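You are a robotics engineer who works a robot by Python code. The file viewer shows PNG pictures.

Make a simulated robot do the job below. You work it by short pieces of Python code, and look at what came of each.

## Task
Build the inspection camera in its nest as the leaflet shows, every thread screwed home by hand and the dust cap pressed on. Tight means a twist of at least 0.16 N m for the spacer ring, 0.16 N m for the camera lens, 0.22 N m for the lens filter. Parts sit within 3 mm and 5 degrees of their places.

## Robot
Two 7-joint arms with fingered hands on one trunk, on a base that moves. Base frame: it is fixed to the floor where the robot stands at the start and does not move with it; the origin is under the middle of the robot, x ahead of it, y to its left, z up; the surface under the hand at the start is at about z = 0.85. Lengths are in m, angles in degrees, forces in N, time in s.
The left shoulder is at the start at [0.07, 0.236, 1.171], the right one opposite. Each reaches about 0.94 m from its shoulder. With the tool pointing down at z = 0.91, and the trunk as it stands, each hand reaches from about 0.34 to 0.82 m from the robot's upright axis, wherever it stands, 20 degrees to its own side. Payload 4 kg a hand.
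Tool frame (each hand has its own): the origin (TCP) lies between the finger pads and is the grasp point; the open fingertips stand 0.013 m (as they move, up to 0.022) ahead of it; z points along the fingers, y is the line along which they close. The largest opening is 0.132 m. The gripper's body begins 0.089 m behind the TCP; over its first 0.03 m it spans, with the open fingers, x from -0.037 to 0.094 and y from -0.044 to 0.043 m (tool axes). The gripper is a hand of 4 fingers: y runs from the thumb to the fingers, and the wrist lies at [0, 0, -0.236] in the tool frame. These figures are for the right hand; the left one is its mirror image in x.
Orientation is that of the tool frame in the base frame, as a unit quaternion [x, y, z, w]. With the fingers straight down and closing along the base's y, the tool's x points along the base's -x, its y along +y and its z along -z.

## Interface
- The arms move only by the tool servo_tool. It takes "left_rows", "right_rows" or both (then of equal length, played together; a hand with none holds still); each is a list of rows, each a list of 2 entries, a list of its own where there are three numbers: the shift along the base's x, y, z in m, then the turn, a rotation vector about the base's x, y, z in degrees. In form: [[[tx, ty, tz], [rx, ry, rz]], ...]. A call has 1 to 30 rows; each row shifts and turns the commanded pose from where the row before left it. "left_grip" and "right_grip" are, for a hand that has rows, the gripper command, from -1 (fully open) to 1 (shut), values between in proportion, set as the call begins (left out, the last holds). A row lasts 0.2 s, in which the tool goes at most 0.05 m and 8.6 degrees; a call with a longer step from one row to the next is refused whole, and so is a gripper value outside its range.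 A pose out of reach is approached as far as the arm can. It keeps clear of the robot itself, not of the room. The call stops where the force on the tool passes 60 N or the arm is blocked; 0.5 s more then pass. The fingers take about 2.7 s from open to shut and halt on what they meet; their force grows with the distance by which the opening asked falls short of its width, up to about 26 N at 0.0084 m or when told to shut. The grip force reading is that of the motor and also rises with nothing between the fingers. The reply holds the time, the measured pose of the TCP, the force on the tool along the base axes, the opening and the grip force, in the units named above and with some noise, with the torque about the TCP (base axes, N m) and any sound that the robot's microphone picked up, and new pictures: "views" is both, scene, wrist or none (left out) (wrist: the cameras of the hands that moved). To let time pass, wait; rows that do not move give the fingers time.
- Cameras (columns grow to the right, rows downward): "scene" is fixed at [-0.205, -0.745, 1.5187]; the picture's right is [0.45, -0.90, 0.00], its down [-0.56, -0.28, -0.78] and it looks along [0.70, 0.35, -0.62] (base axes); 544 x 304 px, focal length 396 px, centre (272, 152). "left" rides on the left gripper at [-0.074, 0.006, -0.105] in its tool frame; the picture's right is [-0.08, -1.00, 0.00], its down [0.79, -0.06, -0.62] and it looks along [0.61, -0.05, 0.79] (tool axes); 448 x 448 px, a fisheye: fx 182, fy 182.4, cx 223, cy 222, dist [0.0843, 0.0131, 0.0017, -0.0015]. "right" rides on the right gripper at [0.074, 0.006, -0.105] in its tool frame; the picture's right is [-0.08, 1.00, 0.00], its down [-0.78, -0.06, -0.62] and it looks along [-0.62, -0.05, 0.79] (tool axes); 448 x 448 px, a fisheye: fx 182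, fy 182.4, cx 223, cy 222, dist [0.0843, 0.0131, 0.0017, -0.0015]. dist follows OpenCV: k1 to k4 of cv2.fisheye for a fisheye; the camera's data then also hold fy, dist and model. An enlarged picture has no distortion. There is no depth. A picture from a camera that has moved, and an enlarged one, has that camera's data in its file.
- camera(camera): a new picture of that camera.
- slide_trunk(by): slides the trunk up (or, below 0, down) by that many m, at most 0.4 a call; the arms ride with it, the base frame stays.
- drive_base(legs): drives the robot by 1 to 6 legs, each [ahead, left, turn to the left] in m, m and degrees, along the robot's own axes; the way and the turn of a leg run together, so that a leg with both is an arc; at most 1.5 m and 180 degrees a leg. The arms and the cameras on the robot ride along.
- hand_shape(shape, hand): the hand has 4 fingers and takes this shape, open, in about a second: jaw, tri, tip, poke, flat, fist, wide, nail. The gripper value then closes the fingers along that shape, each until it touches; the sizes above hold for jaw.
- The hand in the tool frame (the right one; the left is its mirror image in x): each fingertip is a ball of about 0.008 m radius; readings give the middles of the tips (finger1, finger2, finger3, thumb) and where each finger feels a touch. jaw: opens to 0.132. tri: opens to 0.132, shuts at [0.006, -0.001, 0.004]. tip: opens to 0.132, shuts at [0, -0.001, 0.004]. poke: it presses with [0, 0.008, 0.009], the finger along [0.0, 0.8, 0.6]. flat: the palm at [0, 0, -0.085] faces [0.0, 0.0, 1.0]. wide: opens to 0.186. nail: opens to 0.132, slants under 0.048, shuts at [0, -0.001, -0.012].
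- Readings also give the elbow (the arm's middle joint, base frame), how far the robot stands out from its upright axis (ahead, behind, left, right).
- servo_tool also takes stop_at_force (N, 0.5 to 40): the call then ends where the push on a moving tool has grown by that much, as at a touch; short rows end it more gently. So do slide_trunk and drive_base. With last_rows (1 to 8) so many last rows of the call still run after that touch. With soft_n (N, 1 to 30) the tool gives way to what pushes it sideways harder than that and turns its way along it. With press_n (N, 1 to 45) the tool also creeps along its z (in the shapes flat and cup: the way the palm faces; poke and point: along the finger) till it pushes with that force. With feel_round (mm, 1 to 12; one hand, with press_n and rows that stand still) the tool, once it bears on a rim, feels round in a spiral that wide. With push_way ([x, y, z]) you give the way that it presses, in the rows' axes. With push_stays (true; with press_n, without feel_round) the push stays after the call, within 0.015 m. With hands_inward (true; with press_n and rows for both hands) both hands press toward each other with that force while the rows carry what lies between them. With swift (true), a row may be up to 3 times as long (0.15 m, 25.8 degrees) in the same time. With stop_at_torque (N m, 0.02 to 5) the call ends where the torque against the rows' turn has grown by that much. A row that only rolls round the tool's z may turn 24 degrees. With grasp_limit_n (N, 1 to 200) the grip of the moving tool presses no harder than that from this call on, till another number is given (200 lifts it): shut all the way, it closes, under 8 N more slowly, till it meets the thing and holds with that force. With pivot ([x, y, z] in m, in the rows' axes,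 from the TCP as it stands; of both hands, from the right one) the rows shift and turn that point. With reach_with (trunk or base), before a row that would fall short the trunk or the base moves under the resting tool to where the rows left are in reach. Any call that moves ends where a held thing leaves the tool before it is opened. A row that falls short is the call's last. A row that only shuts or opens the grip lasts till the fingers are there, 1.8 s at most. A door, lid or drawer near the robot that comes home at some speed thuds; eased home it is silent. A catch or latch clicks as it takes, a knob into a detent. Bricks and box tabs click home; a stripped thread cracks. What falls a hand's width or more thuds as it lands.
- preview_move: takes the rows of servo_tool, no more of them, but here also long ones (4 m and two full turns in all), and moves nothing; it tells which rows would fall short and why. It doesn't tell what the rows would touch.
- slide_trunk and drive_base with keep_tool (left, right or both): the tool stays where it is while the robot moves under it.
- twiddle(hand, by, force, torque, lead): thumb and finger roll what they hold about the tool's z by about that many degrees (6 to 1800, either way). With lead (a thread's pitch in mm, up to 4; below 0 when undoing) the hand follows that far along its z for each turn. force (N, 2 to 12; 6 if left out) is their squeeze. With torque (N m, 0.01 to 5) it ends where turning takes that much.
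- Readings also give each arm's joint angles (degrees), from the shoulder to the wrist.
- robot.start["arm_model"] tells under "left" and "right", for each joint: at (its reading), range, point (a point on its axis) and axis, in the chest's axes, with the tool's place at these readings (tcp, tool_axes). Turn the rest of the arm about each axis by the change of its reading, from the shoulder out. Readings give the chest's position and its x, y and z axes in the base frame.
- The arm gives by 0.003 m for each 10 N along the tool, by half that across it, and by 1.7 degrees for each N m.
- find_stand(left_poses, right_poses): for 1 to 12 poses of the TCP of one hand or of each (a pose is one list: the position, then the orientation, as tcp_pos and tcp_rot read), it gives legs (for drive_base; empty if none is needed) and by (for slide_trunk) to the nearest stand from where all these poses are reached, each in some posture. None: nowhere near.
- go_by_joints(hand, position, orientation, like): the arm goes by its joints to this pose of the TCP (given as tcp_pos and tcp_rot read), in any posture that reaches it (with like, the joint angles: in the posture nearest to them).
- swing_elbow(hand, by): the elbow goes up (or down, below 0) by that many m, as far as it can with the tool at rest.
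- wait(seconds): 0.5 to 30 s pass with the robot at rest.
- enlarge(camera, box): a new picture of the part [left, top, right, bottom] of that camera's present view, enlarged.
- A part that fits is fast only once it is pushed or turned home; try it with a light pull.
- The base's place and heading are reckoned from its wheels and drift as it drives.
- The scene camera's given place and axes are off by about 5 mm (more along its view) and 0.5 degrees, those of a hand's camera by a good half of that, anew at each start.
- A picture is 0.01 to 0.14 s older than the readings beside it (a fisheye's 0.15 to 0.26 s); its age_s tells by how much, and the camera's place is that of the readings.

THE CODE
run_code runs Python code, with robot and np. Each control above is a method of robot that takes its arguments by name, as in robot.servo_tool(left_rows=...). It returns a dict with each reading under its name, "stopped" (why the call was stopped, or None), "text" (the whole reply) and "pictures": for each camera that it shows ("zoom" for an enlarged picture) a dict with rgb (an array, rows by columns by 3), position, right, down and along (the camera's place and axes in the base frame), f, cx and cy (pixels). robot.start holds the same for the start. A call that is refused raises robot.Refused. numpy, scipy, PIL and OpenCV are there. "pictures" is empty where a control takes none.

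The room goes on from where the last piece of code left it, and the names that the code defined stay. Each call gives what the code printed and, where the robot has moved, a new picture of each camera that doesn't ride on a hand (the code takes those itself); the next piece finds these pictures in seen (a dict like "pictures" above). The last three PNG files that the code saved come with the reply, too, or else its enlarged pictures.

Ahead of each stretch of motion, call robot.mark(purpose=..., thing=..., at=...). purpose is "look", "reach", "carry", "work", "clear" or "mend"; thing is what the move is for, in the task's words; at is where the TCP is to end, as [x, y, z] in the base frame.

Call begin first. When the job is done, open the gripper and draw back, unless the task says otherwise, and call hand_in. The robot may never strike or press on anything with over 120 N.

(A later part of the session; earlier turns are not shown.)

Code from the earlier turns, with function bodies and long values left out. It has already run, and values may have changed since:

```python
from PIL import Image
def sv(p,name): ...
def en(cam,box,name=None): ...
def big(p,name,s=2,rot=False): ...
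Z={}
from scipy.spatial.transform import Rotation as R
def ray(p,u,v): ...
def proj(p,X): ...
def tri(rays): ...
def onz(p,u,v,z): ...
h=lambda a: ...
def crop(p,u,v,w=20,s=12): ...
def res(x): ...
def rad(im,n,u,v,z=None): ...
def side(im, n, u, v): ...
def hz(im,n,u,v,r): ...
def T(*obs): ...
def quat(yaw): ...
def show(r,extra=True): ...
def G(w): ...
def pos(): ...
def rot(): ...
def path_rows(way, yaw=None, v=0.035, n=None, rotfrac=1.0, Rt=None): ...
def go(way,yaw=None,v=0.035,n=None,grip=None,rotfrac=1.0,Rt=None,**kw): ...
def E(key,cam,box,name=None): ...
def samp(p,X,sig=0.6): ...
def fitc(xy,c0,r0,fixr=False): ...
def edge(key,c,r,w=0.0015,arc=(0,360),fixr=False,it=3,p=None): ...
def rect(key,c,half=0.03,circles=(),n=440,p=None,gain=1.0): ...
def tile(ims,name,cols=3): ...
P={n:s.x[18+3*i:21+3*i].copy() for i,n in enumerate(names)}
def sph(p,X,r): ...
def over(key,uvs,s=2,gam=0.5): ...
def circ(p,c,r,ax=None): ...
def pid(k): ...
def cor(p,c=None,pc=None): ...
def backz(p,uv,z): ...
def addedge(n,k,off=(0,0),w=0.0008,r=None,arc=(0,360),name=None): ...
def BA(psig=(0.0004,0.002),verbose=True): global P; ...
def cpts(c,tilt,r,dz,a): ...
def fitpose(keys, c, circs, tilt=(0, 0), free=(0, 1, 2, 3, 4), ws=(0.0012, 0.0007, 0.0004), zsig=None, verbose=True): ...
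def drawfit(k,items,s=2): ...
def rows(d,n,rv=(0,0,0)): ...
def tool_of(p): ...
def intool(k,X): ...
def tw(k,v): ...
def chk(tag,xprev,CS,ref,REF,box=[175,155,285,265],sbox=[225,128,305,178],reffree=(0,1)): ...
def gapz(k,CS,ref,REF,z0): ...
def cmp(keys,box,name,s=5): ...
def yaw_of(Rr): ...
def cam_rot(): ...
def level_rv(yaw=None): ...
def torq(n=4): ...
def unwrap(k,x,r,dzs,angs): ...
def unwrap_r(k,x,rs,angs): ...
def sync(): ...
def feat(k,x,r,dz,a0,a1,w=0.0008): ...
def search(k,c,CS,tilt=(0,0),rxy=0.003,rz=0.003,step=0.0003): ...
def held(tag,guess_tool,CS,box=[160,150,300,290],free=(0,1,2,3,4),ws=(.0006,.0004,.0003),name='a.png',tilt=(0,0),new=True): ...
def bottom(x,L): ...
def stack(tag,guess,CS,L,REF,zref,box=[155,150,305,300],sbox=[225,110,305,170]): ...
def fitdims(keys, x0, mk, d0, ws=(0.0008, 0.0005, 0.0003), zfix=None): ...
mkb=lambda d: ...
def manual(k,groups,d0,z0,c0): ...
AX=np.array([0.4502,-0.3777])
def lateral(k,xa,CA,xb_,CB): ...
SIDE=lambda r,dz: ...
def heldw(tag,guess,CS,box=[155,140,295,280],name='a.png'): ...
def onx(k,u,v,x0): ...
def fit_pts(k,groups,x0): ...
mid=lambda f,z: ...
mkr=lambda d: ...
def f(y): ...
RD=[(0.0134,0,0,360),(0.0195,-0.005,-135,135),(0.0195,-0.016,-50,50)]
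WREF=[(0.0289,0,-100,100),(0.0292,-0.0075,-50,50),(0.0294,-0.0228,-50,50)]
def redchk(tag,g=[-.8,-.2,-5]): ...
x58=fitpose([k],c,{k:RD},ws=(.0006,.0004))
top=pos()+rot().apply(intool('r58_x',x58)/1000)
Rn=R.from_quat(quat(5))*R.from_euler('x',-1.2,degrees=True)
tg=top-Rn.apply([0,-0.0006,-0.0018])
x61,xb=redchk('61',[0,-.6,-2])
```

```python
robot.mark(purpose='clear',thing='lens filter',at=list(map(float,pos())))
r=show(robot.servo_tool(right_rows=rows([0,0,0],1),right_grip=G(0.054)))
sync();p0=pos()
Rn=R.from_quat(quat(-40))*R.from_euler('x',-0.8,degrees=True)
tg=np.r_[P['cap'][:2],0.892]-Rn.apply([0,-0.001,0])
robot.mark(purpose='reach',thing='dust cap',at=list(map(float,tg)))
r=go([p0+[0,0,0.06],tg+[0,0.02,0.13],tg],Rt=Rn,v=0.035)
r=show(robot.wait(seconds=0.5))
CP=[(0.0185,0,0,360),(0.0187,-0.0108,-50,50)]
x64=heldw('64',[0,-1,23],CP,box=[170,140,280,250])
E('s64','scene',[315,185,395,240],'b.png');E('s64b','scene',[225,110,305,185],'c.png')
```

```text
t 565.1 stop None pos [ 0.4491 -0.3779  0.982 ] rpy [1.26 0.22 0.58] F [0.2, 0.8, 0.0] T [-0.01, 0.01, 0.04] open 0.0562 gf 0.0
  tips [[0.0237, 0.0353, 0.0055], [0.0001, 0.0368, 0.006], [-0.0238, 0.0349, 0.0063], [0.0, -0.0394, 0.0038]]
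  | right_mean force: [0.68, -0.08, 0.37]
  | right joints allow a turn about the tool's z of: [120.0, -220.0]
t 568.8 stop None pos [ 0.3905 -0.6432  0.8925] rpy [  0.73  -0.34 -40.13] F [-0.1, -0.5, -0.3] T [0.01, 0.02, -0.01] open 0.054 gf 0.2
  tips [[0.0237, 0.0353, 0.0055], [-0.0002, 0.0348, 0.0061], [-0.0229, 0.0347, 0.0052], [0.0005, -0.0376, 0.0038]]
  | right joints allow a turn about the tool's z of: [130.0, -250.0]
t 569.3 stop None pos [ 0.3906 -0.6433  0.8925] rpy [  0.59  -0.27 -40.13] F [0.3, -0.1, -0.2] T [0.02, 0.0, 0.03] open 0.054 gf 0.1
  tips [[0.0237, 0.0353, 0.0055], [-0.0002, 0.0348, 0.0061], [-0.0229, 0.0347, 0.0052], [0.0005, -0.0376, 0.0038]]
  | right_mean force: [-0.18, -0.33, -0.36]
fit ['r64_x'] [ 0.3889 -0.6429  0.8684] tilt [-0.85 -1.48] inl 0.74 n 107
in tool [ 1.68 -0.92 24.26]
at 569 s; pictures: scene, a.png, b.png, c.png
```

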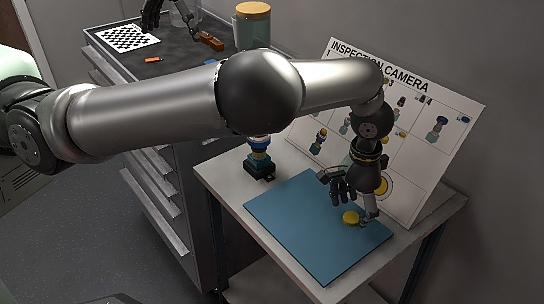

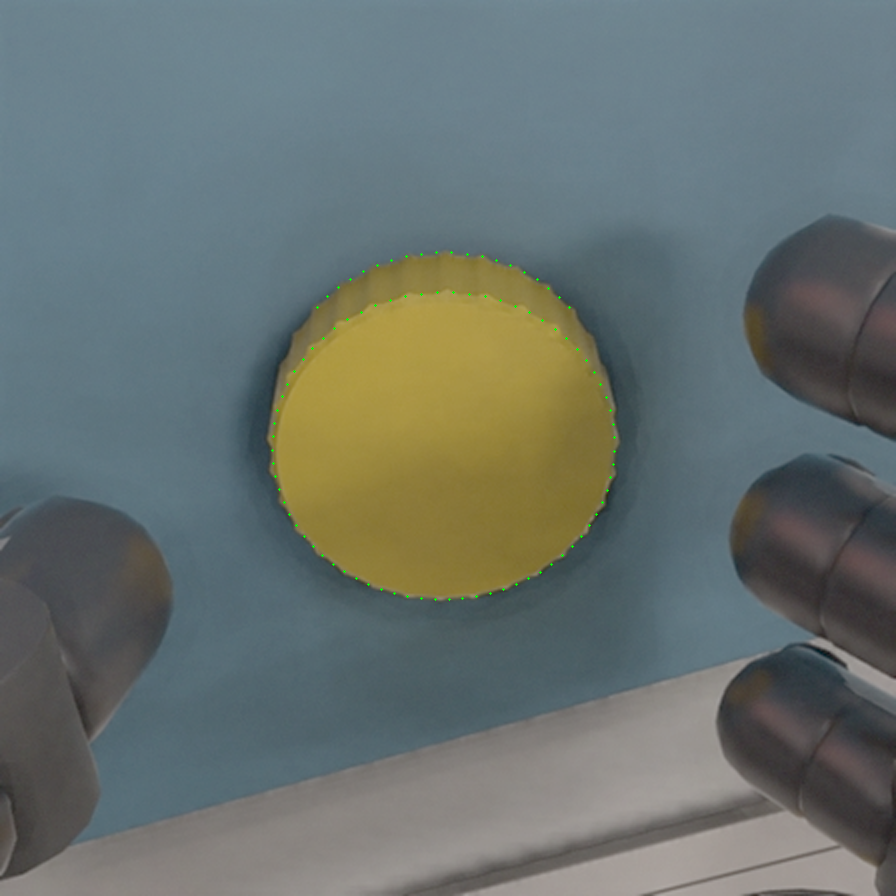

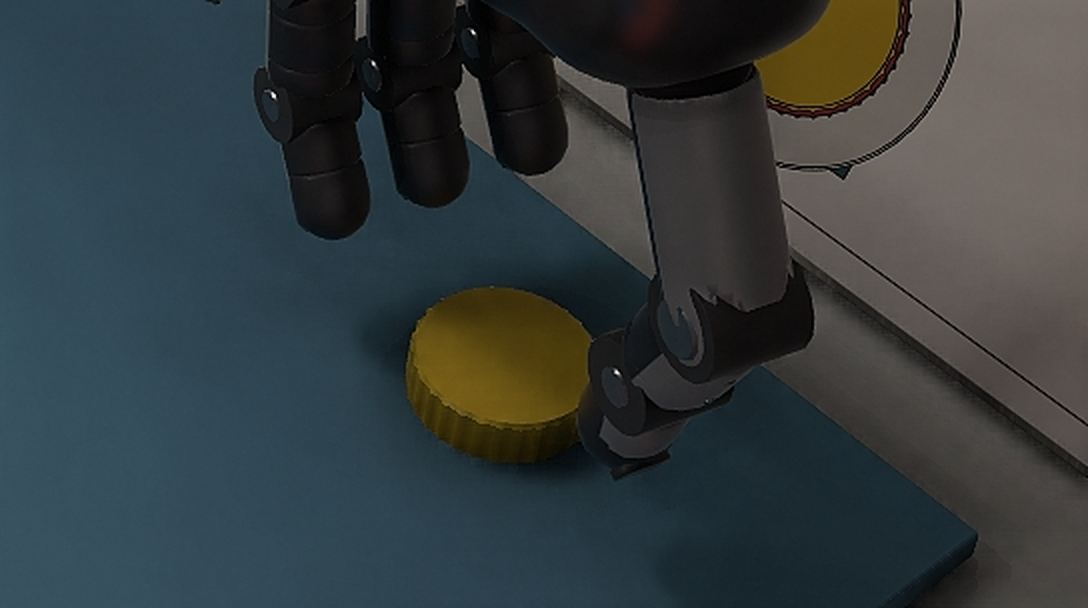

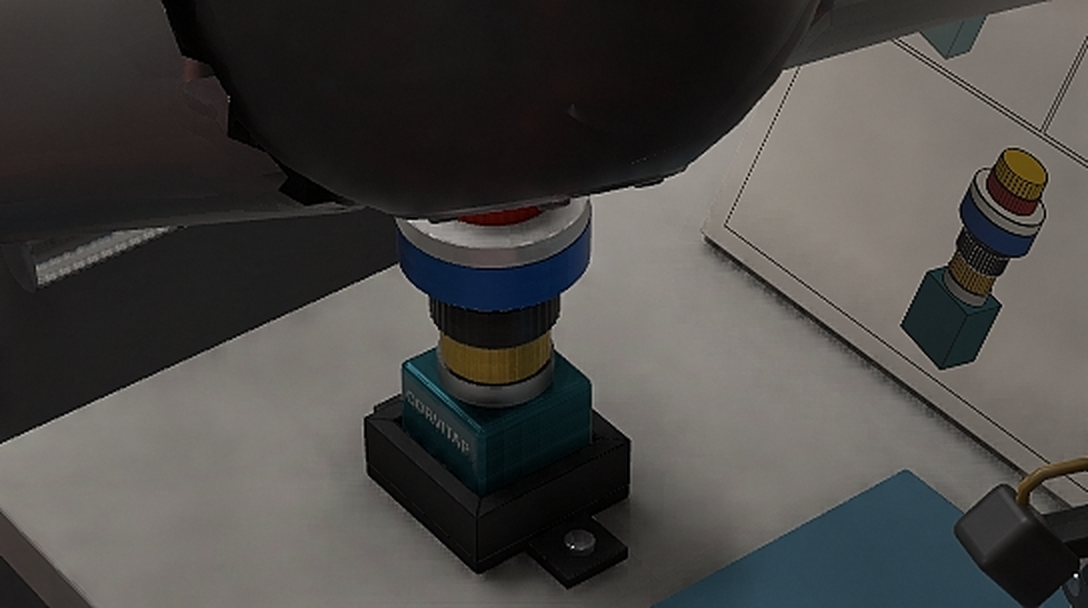

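```python
sync();d=rot().apply(np.array([1.2,0.2,0])/1000)*[1,1,0]
robot.mark(purpose='reach',thing='dust cap',at=list(map(float,pos()+d-[0,0,0.021])))
r=show(robot.servo_tool(right_rows=rows(d+[0,0,-0.009],2)+rows([0,0,-0.008],2)+rows([0,0,-0.007],6),stop_at_force=2.5))
x65=heldw('65',[0,-1,3.3],CP,box=[170,155,280,265])
```

```text
t 571.7 stop stopped in row 9 (right hand): the force on the tool changed by as much as was asked; the commanded pose now lies on the row's line, as far along as the tool got pos [ 0.3896 -0.6407  0.8723] rpy [  0.48  -0.31 -40.13] F [-0.1, 0.9, 1.3] T [-0.01, 0.05, -0.02] open 0.0537 gf 0.1
  tips [[0.0237, 0.0353, 0.0055], [0.0001, 0.0351, 0.005], [-0.0229, 0.0347, 0.0052], [0.0005, -0.0376, 0.0038]]
  | right_touch: [-, -, -, [0.0031, -0.0411, 0.0136]]
  | right joints allow a turn about the tool's z of: [130.0, -250.0]
  | stopped in row 9 (right hand): the force on the tool changed by as much as was asked; the commanded pose now lies on the row's line, as far along as the tool got
fit ['r65_x'] [ 0.3882 -0.6416  0.867 ] tilt [-1.35 -1.28] inl 0.74 n 106
in tool [-1.12 -1.42  3.91]
at 572 s; pictures: scene, a.png
```

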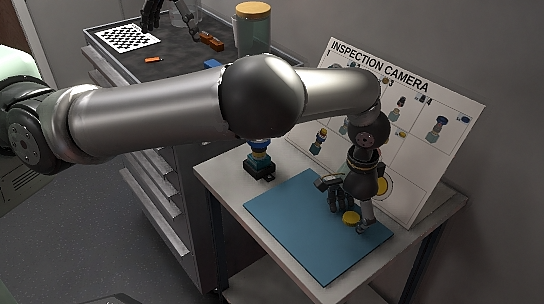

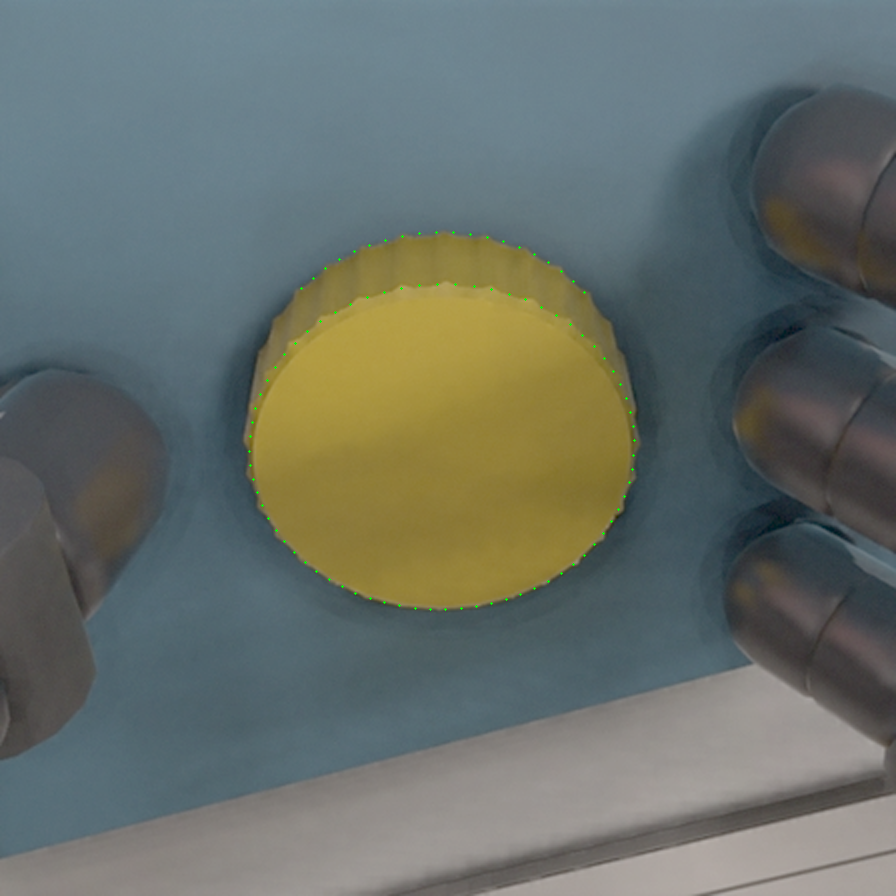

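```python
r=show(robot.servo_tool(right_rows=rows([0,0,0],15),right_grip=1,grasp_limit_n=8))
CP2=[(0.0185,0,-180,-20),(0.0185,0,110,180),(0.0187,-0.0108,-60,-10)]
x66=heldw('66',[-.5,-1.4,3.5],CP,box=[170,155,280,265],name='b.png')
```

```text
t 575.2 stop None pos [ 0.3899 -0.6402  0.8724] rpy [  0.48  -0.31 -40.13] F [-0.5, -0.8, 1.6] T [-0.02, 0.01, 0.01] open 0.0248 gf 8.1
  tips [[0.0229, 0.0063, 0.0035], [-0.0001, 0.0234, 0.006], [-0.023, 0.0114, 0.0049], [0.0005, -0.029, 0.0029]]
  | right_mean force: [-0.22, -0.09, 1.63]
  | right_touch: [[0.0161, 0.0036, 0.0044], [0.0001, 0.0174, 0.0057], [-0.0179, 0.008, 0.0054], [0.0004, -0.022, 0.005]]
  | right joints allow a turn about the tool's z of: [130.0, -250.0]
fit ['r66_x'] [ 0.3885 -0.6419  0.8666] tilt [-0.29 -1.58] inl 0.77 n 86
in tool [-1.61 -2.12  4.47]
at 575 s; pictures: scene, b.png
```

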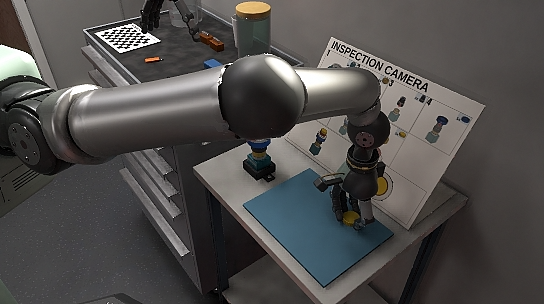

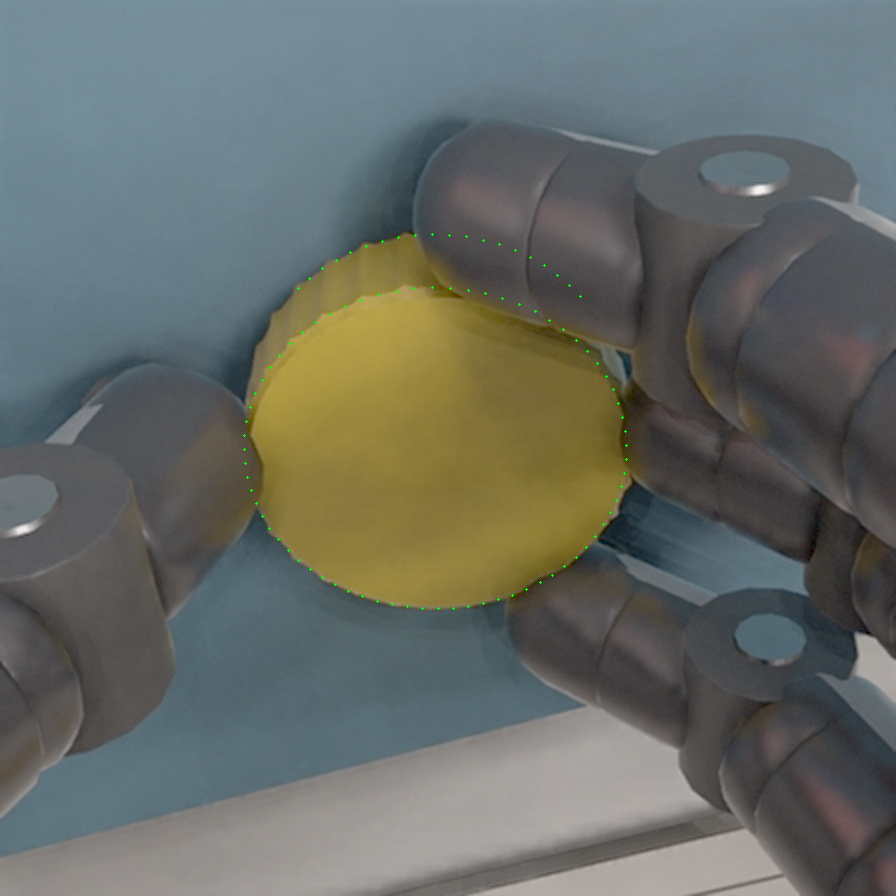

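```python
robot.mark(purpose='carry',thing='dust cap',at=[float(AX[0]),float(AX[1]),1.005])
r=show(robot.servo_tool(right_rows=rows([0,0,0.012],3)))
r=show(robot.wait(seconds=0.6))
x67=heldw('67',[-1,-2,4],CP,box=[170,155,280,265])
cmp(['r66_x','r67_x'],(100,90,350,330),'b.png',2)
```

```text
t 576.7 stop None pos [ 0.3906 -0.6405  0.8848] rpy [  0.48  -0.31 -40.13] F [-0.1, 0.2, -0.4] T [0.0, -0.03, 0.0] open 0.0243 gf 8.4
  tips [[0.0229, 0.0063, 0.0035], [0.0001, 0.0241, 0.0056], [-0.023, 0.0114, 0.0049], [-0.0001, -0.0265, 0.0032]]
  | right_touch: [[0.0162, 0.0047, 0.0035], [-0.0008, 0.0186, 0.006], [-0.0177, 0.0078, 0.0045], [-0.0003, -0.0198, 0.004]]
  | right joints allow a turn about the tool's z of: [130.0, -250.0]
t 577.3 stop None pos [ 0.3905 -0.6406  0.8847] rpy [  0.48  -0.31 -40.13] F [0.5, -0.1, -0.2] T [0.0, -0.06, -0.01] open 0.0243 gf 8.2
  tips [[0.0229, 0.0063, 0.0035], [0.0001, 0.0241, 0.0056], [-0.023, 0.0114, 0.0049], [-0.0001, -0.0265, 0.0032]]
  | right_mean force: [-0.19, -0.18, -0.14]
  | right_touch: [[0.0158, 0.0034, 0.0036], [0.0, 0.0181, 0.0064], [-0.0177, 0.0084, 0.0051], [-0.0001, -0.0201, 0.0038]]
fit ['r67_x'] [ 0.3894 -0.6423  0.8811] tilt [-1.12 -1.18] inl 0.71 n 90
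in tool [-1.36 -1.66  4.34]
at 577 s; pictures: scene, a.png, b.png
```

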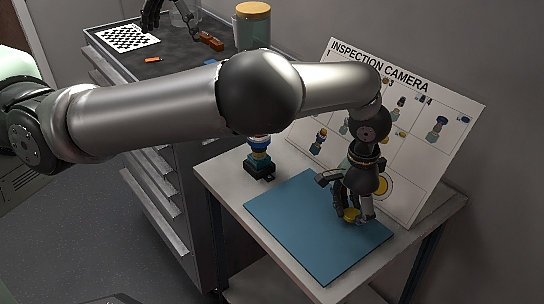

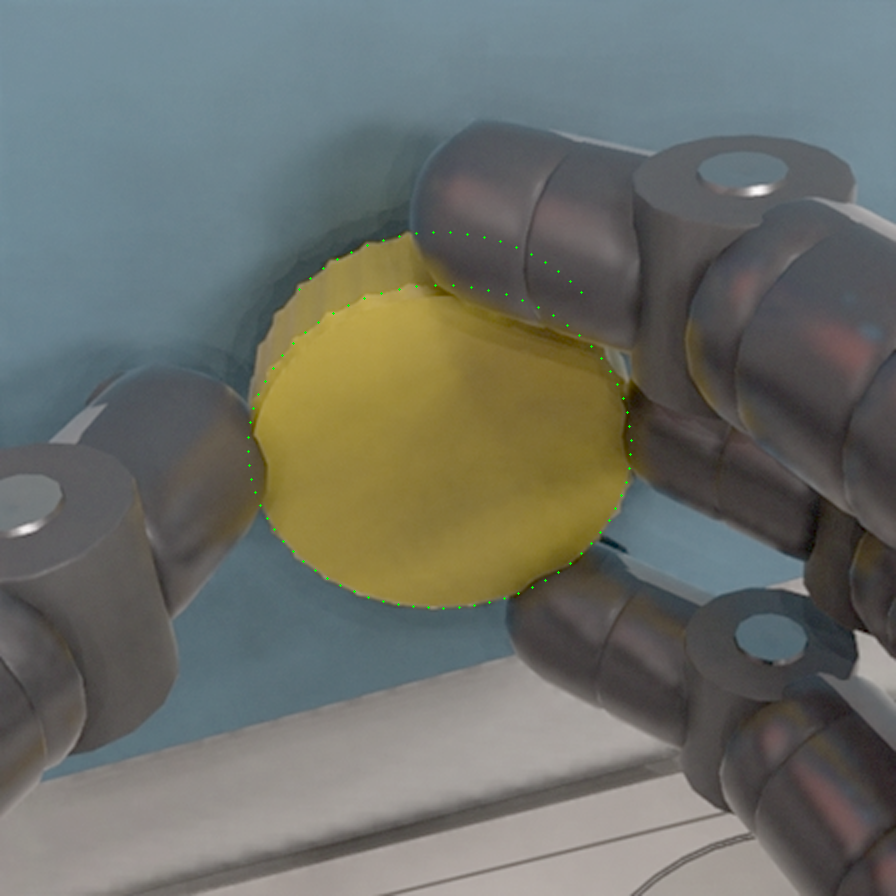

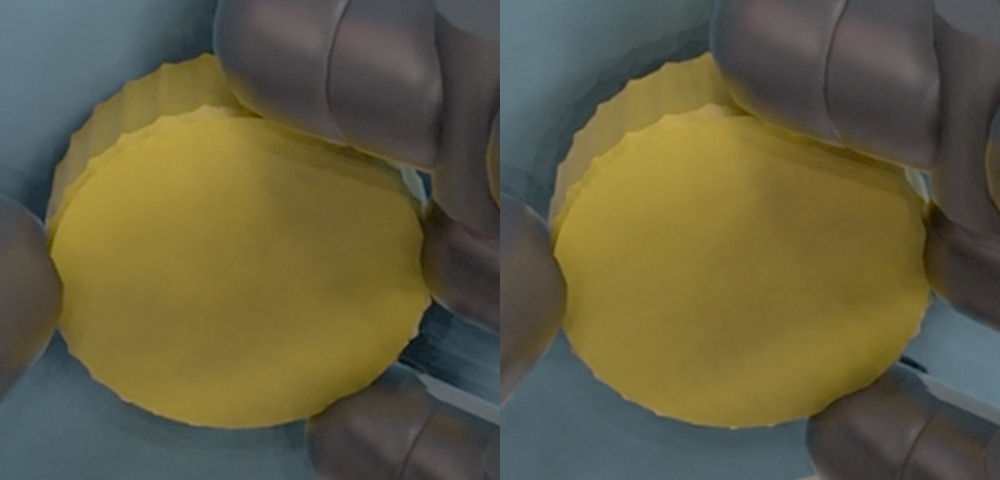

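```python
sync();p0=pos();Rn=R.from_euler('z',-15,degrees=True)*rot();ZF=0.984
AX=np.array([0.4503,-0.3773])
tg=np.r_[AX,ZF+0.0148+0.006]-Rn.apply([-0.001,-0.0016,0])*[1,1,0]
r=go([p0+[0.0,0.02,0.145],tg+[0,0,0.03],tg],Rt=Rn,v=0.033)
r=show(robot.wait(seconds=0.5))
CPH=[(0.0185,0,-180,-10),(0.0185,0,100,180),(0.0187,-0.0108,-60,-5)]
x68=heldw('68',[-1.3,-1.7,4.3],CPH,box=[160,125,290,275])
E('s68','scene',[230,95,295,145])
k='r68_x'
xb=fitpose([k],search(k,np.r_[x68[:2],0.967],[(0.0289,0,-100,0),(0.0292,-0.0075,-50,20),(0.0294,-0.0228,-50,40)],rz=0,rxy=.003),{k:[(0.0289,0,-100,0),(0.0292,-0.0075,-50,20),(0.0294,-0.0228,-50,40)]},free=(0,1),ws=(.0005,.0003))
RF=[(0.0195,-0.005,-70,0),(0.0195,-0.016,-60,0)]
xf=fitpose([k],search(k,np.r_[xb[:2],ZF],RF,rz=0,rxy=.0015),{k:RF},free=(0,1),ws=(.0005,.0003))
for b in(xb,xf):print('tool',rot().inv().apply(x68[:3]-b[:3])*1000)
Image.fromarray(drawfit(k,[(x68,CPH),(xb,WREF),(xf,RF)])).save('a.png')
v,rt=lateral('s68',x68[:3],SIDE(0.0187,-0.003)+SIDE(0.0187,-0.009),np.r_[AX,ZF],SIDE(0.0197,-0.008)+SIDE(0.0197,-0.014))
Image.fromarray(drawfit('s68',[(x68,CP),(np.r_[AX,ZF,0,0],RD)])).save('b.png')
```

```text
t 581.1 stop None pos [ 0.4518 -0.3747  1.0041] rpy [ 6.700e-01 -4.000e-02 -5.503e+01] F [0.5, 0.1, -0.3] T [-0.03, -0.02, 0.04] open 0.0243 gf 7.8
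  tips [[0.0229, 0.0063, 0.0035], [0.0004, 0.023, 0.0057], [-0.023, 0.0114, 0.0049], [-0.0001, -0.0265, 0.0032]]
  | right_touch: [[0.0156, 0.004, 0.0044], [0.0005, 0.0182, 0.006], [-0.0173, 0.0085, 0.0053], [0.0002, -0.0201, 0.0043]]
  | right joints allow a turn about the tool's z of: [70.0, -280.0]
t 581.6 stop None pos [ 0.4517 -0.3746  1.0043] rpy [ 6.700e-01 -4.000e-02 -5.503e+01] F [-0.4, -0.4, -1.0] T [0.0, 0.01, 0.02] open 0.0243 gf 7.7
  tips [[0.0229, 0.0063, 0.0035], [0.0004, 0.023, 0.0057], [-0.023, 0.0114, 0.0049], [-0.0001, -0.0265, 0.0032]]
  | right_mean force: [-0.03, 0.05, -0.34]
  | right_touch: [[0.0158, 0.0044, 0.0042], [0.0001, 0.0178, 0.0063], [-0.0187, 0.0082, 0.005], [0.0002, -0.0201, 0.0045]]
fit ['r68_x'] [ 0.4516 -0.3779  0.9988] tilt [1.39 3.99] inl 0.76 n 71
in tool [-3.62 -1.23  5.74]
fit ['r68_x'] [ 0.4504 -0.3777  0.967 ] tilt [0. 0.] inl 0.82 n 56
fit ['r68_x'] [ 0.4487 -0.3777  0.984 ] tilt [0. 0.] inl 0.58 n 19
tool [ -0.82833076   1.16061631 -31.80110689]
tool [ -1.76047063   2.3783164  -14.78512293]
scene lateral mm 1.37 [ 0.49 -0.87] [ 0.4494 -0.3787  0.9988] [ 0.4495 -0.3771  0.984 ]
at 582 s; pictures: scene, a.png, b.png
```

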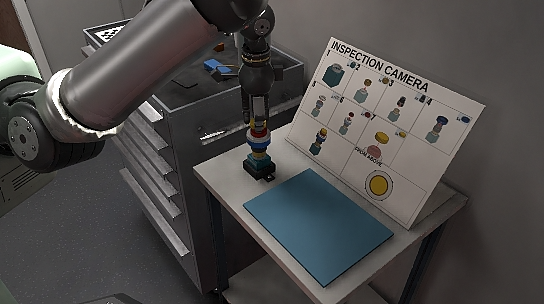

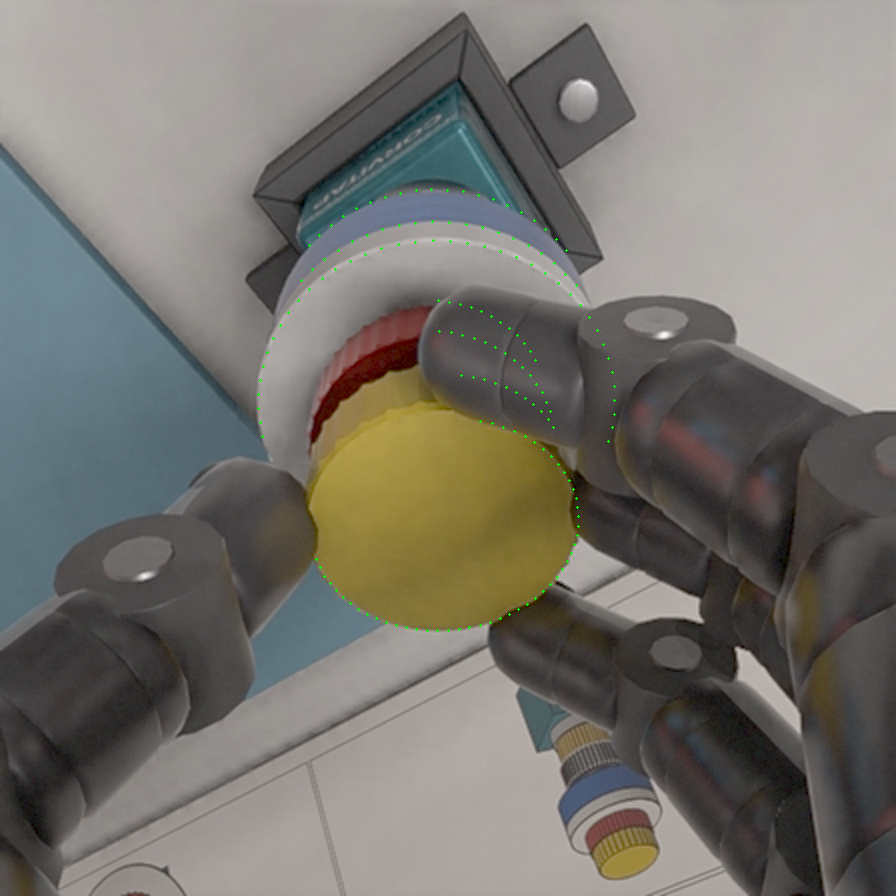

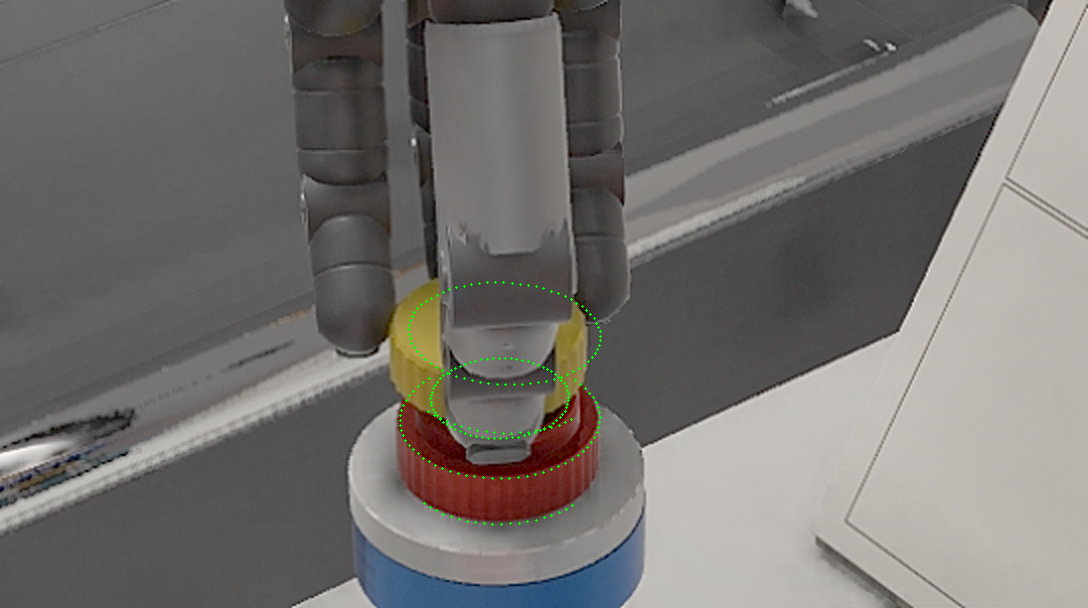

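```python
CPH=[(0.0185,0,8,80),(0.0185,0,115,200),(0.0185,0,235,255),(0.0187,-0.0108,10,60)]
RF=[(0.0195,-0.005,8,70),(0.0195,-0.016,8,60)];WF=[(0.0289,0,-30,100),(0.0292,-0.0075,-40,50),(0.0294,-0.0228,-50,50)]
def capchk(tag,new=True,rf=True):
    k='r%s_x'%tag
    if new: E(k,'right',[160,125,290,275]);E('s'+tag,'scene',[230,95,295,145])
    x=fitpose([k],search(k,tw(k,np.array([-1.,-1.7,3.8])/1000),CPH,rz=.001,rxy=.002),{k:CPH},free=(0,1,2),ws=(.0005,.0003));print(intool(k,x))
    xb=fitpose([k],search(k,np.r_[x[:2],0.967],WF,rz=0,rxy=.003),{k:WF},free=(0,1),ws=(.0005,.0003))
    xf=fitpose([k],search(k,np.r_[xb[:2],ZF],RF,rz=0,rxy=.001),{k:RF},free=(0,1),ws=(.0005,.0003))
    for b in(xb,xf):print('tool',(R.from_quat(quat(yaw_of(rot()))).inv().apply(x[:3]-b[:3])*1000).round(2))
    Image.fromarray(drawfit(k,[(x,CPH),(xb,WF),(xf,RF)])).save('a.png')
    CS=SIDE(0.0187,-0.003)+SIDE(0.0187,-0.009)
    v,rt=lateral('s'+tag,search('s'+tag,x[:3],CS,rz=0,rxy=.003),CS,np.r_[AX,ZF],SIDE(0.0197,-0.008)+SIDE(0.0197,-0.014))
    Image.fromarray(over('s'+tag,[])).save('b.png');return x,xf,v,rt
x68,xf,v,rt=capchk('68',False)
```

```text
fit ['r68_x'] [ 0.4498 -0.3759  1.0009] tilt [0. 0.] inl 0.85 n 54
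[-0.96 -1.52  3.69]
fit ['r68_x'] [ 0.4501 -0.3777  0.967 ] tilt [0. 0.] inl 0.54 n 80
fit ['r68_x'] [ 0.4503 -0.3777  0.984 ] tilt [0. 0.] inl 0.96 n 27
tool [  1.7    0.74 -33.85]
tool [  1.79   0.61 -16.85]
scene lateral mm -0.99 [ 0.49 -0.87] [ 0.4509 -0.3751  1.0009] [ 0.4495 -0.3771  0.984 ]
at 582 s; pictures: a.png, b.png
```

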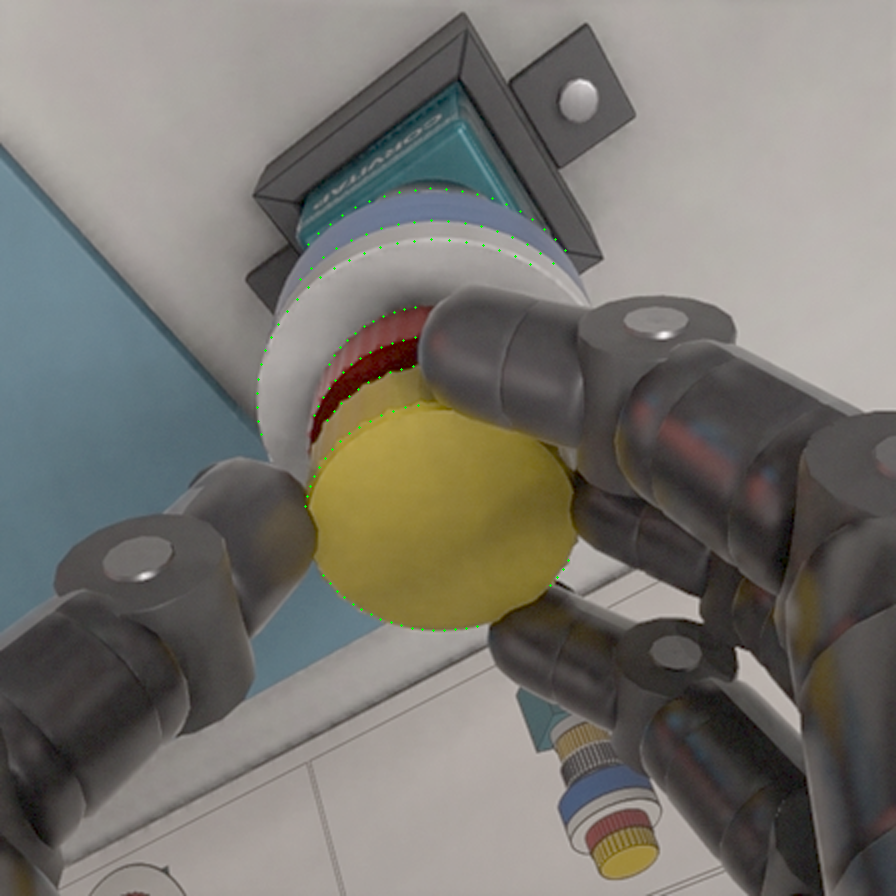

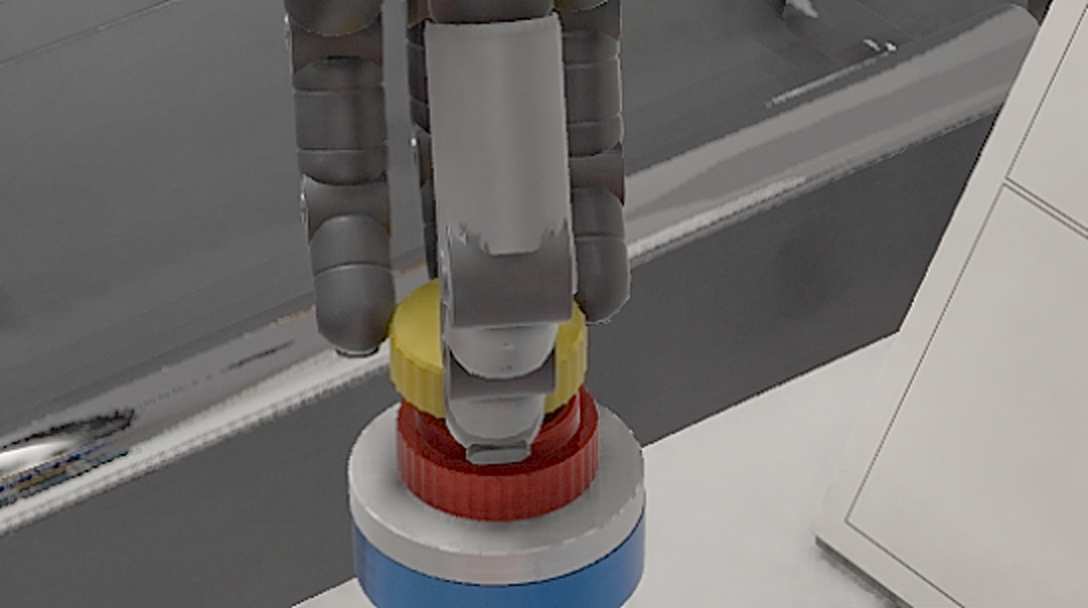

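```python
Ry=R.from_quat(quat(yaw_of(rot())));d=Ry.apply([-0.0012,-0.0005,0.003])
r=show(robot.servo_tool(right_rows=rows(d,2)+rows([0,0,0],2)))
x69,xf,v,rt=capchk('69')
```

```text
t 582.5 stop None pos [ 0.4503 -0.375   1.0019] rpy [ 6.700e-01 -4.000e-02 -5.503e+01] F [0.6, 0.6, -0.7] T [-0.01, 0.02, 0.01] open 0.0243 gf 8.3
  tips [[0.0229, 0.0063, 0.0035], [0.0004, 0.023, 0.0057], [-0.023, 0.0114, 0.0049], [-0.0001, -0.0265, 0.0032]]
  | right_mean force: [0.24, -0.07, -0.19]
  | right_touch: [[0.0163, 0.0039, 0.0043], [-0.0002, 0.0172, 0.0057], [-0.0181, 0.0074, 0.0049], [-0.0006, -0.0199, 0.0043]]
  | right joints allow a turn about the tool's z of: [70.0, -280.0]
fit ['r69_x'] [ 0.449  -0.378   0.9984] tilt [0. 0.] inl 0.87 n 53
[-0.99 -1.55  3.73]
fit ['r69_x'] [ 0.4498 -0.3785  0.967 ] tilt [0. 0.] inl 0.64 n 80
fit ['r69_x'] [ 0.45   -0.3785  0.984 ] tilt [0. 0.] inl 0.89 n 27
tool [  0.84  -0.41 -31.45]
tool [  1.01  -0.56 -14.45]
scene lateral mm 0.35 [ 0.49 -0.87] [ 0.4512 -0.3765  0.9984] [ 0.4501 -0.3767  0.984 ]
at 583 s; pictures: scene, a.png, b.png
```

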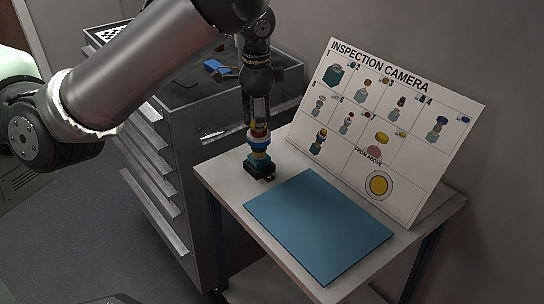

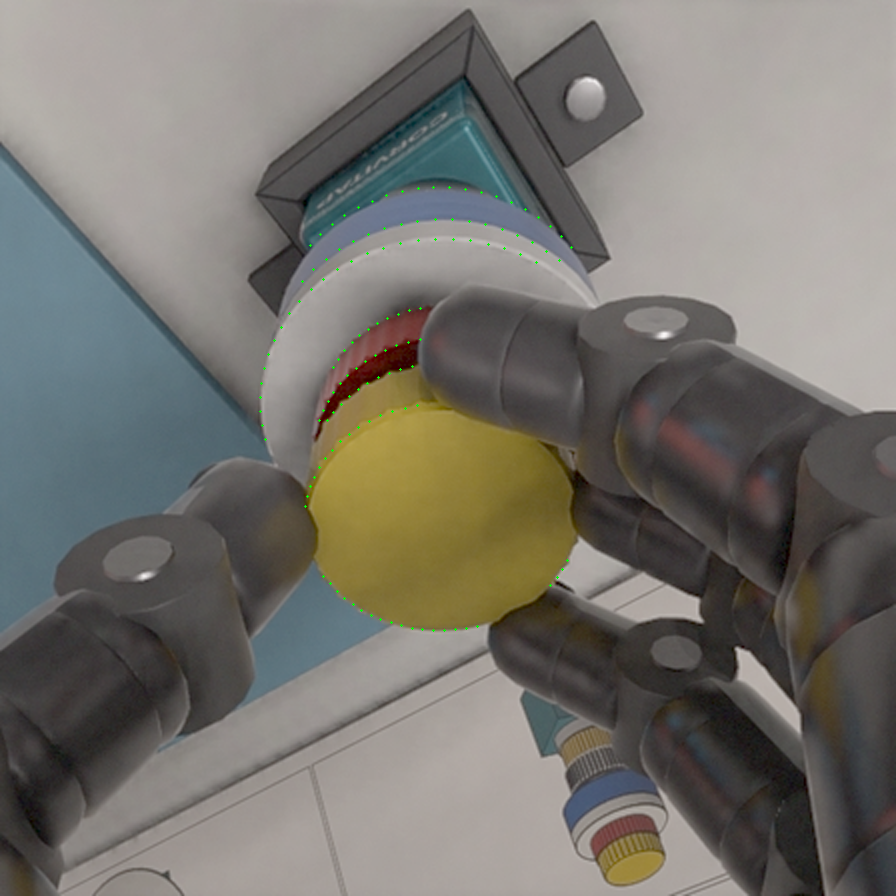

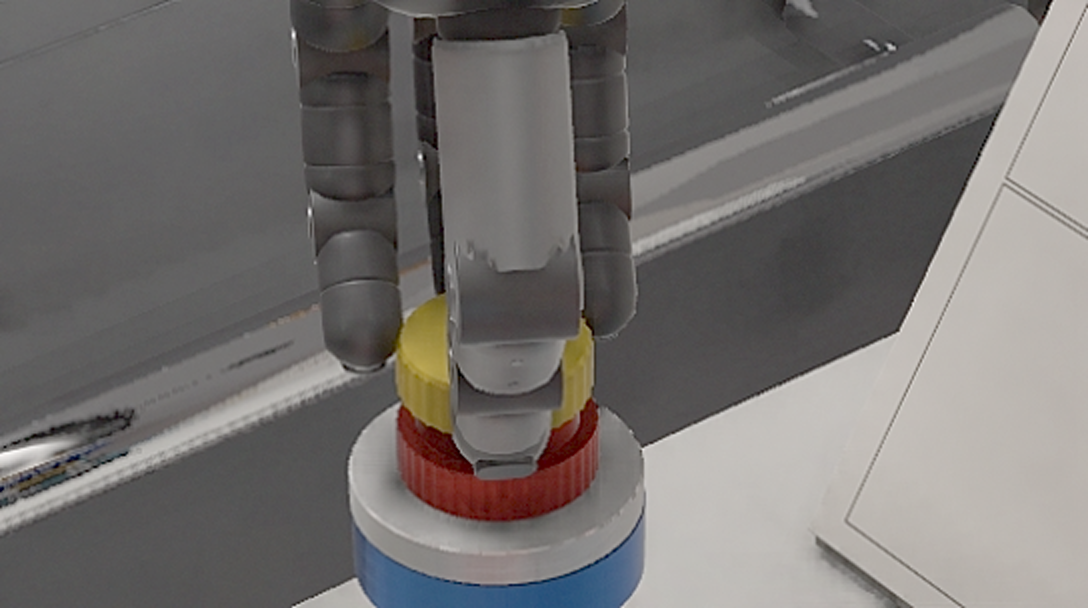

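```python
d=Ry.apply([0,0.0003,0.0012])
robot.mark(purpose='carry',thing='dust cap',at=list(map(float,pos()-[0,0,0.005])))
r=show(robot.servo_tool(right_rows=rows(d,1)+rows([0,0,-0.009],8),stop_at_force=3.5))
x70,xf,v,rt=capchk('70')
```

```text
t 585.1 stop stopped in row 9 (right hand): the force on the tool changed by as much as was asked; the commanded pose now lies on the row's line, as far along as the tool got pos [ 0.4516 -0.3751  0.9936] rpy [  0.62  -0.2  -54.93] F [0.5, -1.4, 0.6] T [0.02, -0.02, 0.01] open 0.0242 gf 7.9
  tips [[0.0229, 0.0063, 0.0035], [0.0, 0.0234, 0.005], [-0.023, 0.0114, 0.0049], [-0.0001, -0.0265, 0.0032]]
  | right_touch: [[0.0162, 0.0041, 0.0033], [0.0005, 0.0175, 0.006], [-0.0182, 0.0076, 0.0048], [-0.0001, -0.0196, 0.0041]]
  | right joints allow a turn about the tool's z of: [70.0, -280.0]
  | stopped in row 9 (right hand): the force on the tool changed by as much as was asked; the commanded pose now lies on the row's line, as far along as the tool got
fit ['r70_x'] [ 0.4507 -0.3788  0.9898] tilt [0. 0.] inl 0.76 n 49
[-0.96 -1.43  3.35]
fit ['r70_x'] [ 0.4503 -0.3787  0.967 ] tilt [0. 0.] inl 0.65 n 79
fit ['r70_x'] [ 0.4505 -0.3787  0.984 ] tilt [0. 0.] inl 0.93 n 27
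tool [ -0.29   0.23 -22.84]
tool [-0.2   0.08 -5.84]
scene lateral mm 0.93 [ 0.49 -0.87] [ 0.4525 -0.3766  0.9898] [ 0.4494 -0.3773  0.984 ]
at 585 s; pictures: scene, a.png, b.png
```

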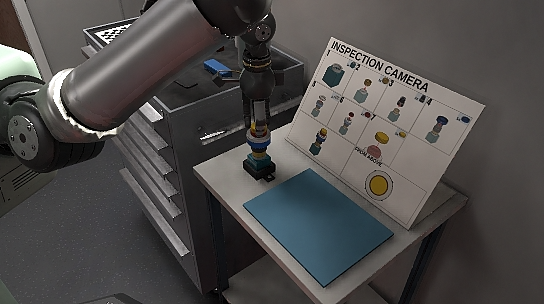

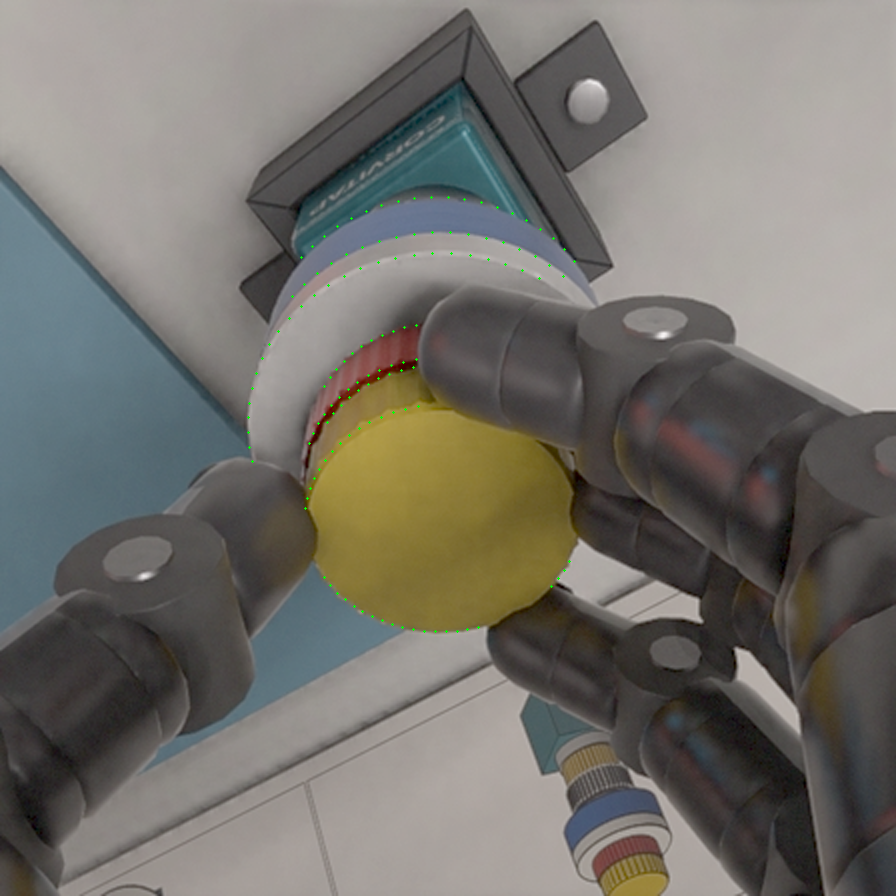

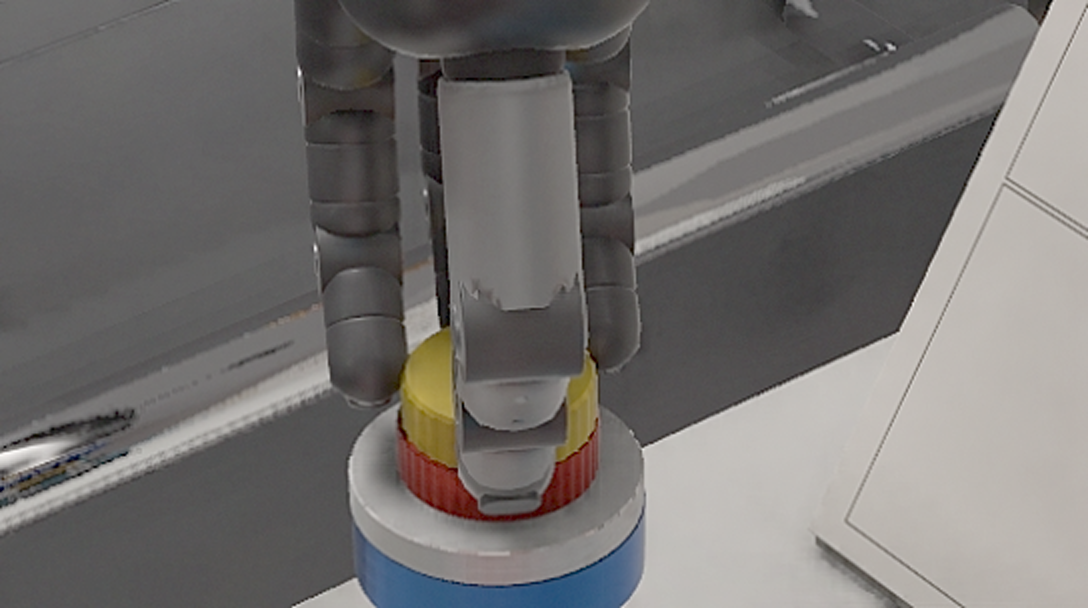

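```python
robot.mark(purpose='work',thing='dust cap',at=list(map(float,pos()-[0,0,0.001])))
r=show(robot.servo_tool(right_rows=rows([0,0,0],3),right_grip=1,grasp_limit_n=22))
r=show(robot.servo_tool(right_rows=rows([0,0,0],10),press_n=16))
print(r['text'])
x71,xf,v,rt=capchk('71')
cmp(['s70','s71'],(165,150,335,300),'c.png',4)
```

```text
t 586.5 stop None pos [ 0.4517 -0.3753  0.9932] rpy [ 6.700e-01 -4.000e-02 -5.503e+01] F [-1.2, -0.1, 1.5] T [0.01, -0.03, 0.0] open 0.0234 gf 22.2
  tips [[0.0234, 0.0033, 0.0043], [0.0, 0.0234, 0.005], [-0.0228, 0.0103, 0.0045], [0.0, -0.0267, 0.0031]]
  | right_mean force: [0.17, 0.33, 1.19]
  | right_touch: [[0.0165, 0.0025, 0.0046], [-0.0006, 0.0172, 0.0052], [-0.0182, 0.0079, 0.0045], [0.0003, -0.0194, 0.003]]
  | right joints allow a turn about the tool's z of: [70.0, -280.0]
t 588.6 stop None pos [ 0.4512 -0.3757  0.9905] rpy [  0.83  -0.35 -54.93] F [-1.9, -2.1, 15.5] T [-0.03, -0.01, 0.05] open 0.0235 gf 22.6
  tips [[0.0228, 0.0025, 0.0026], [0.0, 0.0234, 0.005], [-0.0232, 0.0099, 0.0045], [0.0, -0.0267, 0.0031]]
  | right_mean force: [-1.46, -0.54, 14.24]
  | right_touch: [[0.0171, 0.0007, 0.0042], [0.0003, 0.0177, 0.0047], [-0.019, 0.0082, 0.0068], [-0.0001, -0.0198, 0.0028]]
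  | right joints allow a turn about the tool's z of: [70.0, -280.0]
  | heard: snap
time: 588.6
left_tcp_pos: [0.5549, -0.0661, 1.119]
left_tcp_rot: [0.001, 1.0, 0.001, -0.002]
left_ft_force: [1.0, 0.0, 0.7]
left_mean force: [0.03, -0.05, 0.13]
left_wrist_torque: [-0.01, -0.02, -0.03]
left_opening: 0.1318
left_grip_force: 0.1
left_shape: jaw
left_fingertips: [[-0.0226, 0.074, 0.0049], [0.0, 0.074, 0.0045], [0.0232, 0.0743, 0.0046], [-0.0003, -0.0762, 0.0038]]
left_joint angles: [134.3, -15.0, -123.3, 54.9, -83.4, 59.8, -120.1]
left_elbow: [0.3172, 0.1196, 1.3867]
right_tcp_pos: [0.4512, -0.3757, 0.9905]
right_tcp_rot: [0.461, 0.887, 0.005, 0.006]
right_ft_force: [-1.9, -2.1, 15.5]
right_mean force: [-1.46, -0.54, 14.24]
right_wrist_torque: [-0.03, -0.01, 0.05]
right_opening: 0.0235
right_grip_force: 22.6
right_shape: jaw
right_fingertips: [[0.0228, 0.0025, 0.0026], [0.0, 0.0234, 0.005], [-0.0232, 0.0099, 0.0045], [0.0, -0.0267, 0.0031]]
right_touch: [[0.0171, 0.0007, 0.0042], [0.0003, 0.0177, 0.0047], [-0.019, 0.0082, 0.0068], [-0.0001, -0.0198, 0.0028]]
right_joint angles: [-21.2, 131.6, 20.9, 117.2, -64.3, 29.9, 105.0]
right_elbow: [0.1837, -0.4885, 1.3811]
right joints allow a turn about the tool's z of: [70.0, -280.0]
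trunk travel left (down, up): [-0.649, 0.291]
robot x, y, heading: [0.0027, 0.0015, -0.0]
stands out: [0.656, 0.288, 0.305, 0.574]
chest position: [0.0016, -0.0014, 1.17]
chest axes: [[1.0, 0.0, -0.0016], [0.0, 1.0, 0.001], [0.0016, -0.001, 1.0]]
heard: snap
fit ['r71_x'] [ 0.4512 -0.3778  0.9889] tilt [0. 0.] inl 0.87 n 45
[-0.67 -1.46  1.99]
fit ['r71_x'] [ 0.4508 -0.3775  0.967 ] tilt [0. 0.] inl 0.57 n 80
fit ['r71_x'] [ 0.4509 -0.3772  0.984 ] tilt [0. 0.] inl 0.91 n 23
tool [ -0.42   0.1  -21.86]
tool [-0.56 -0.1  -4.86]
scene lateral mm 0.84 [ 0.49 -0.87] [ 0.4535 -0.376   0.9889] [ 0.4498 -0.377   0.984 ]
at 589 s; pictures: scene, a.png, b.png, c.png
```

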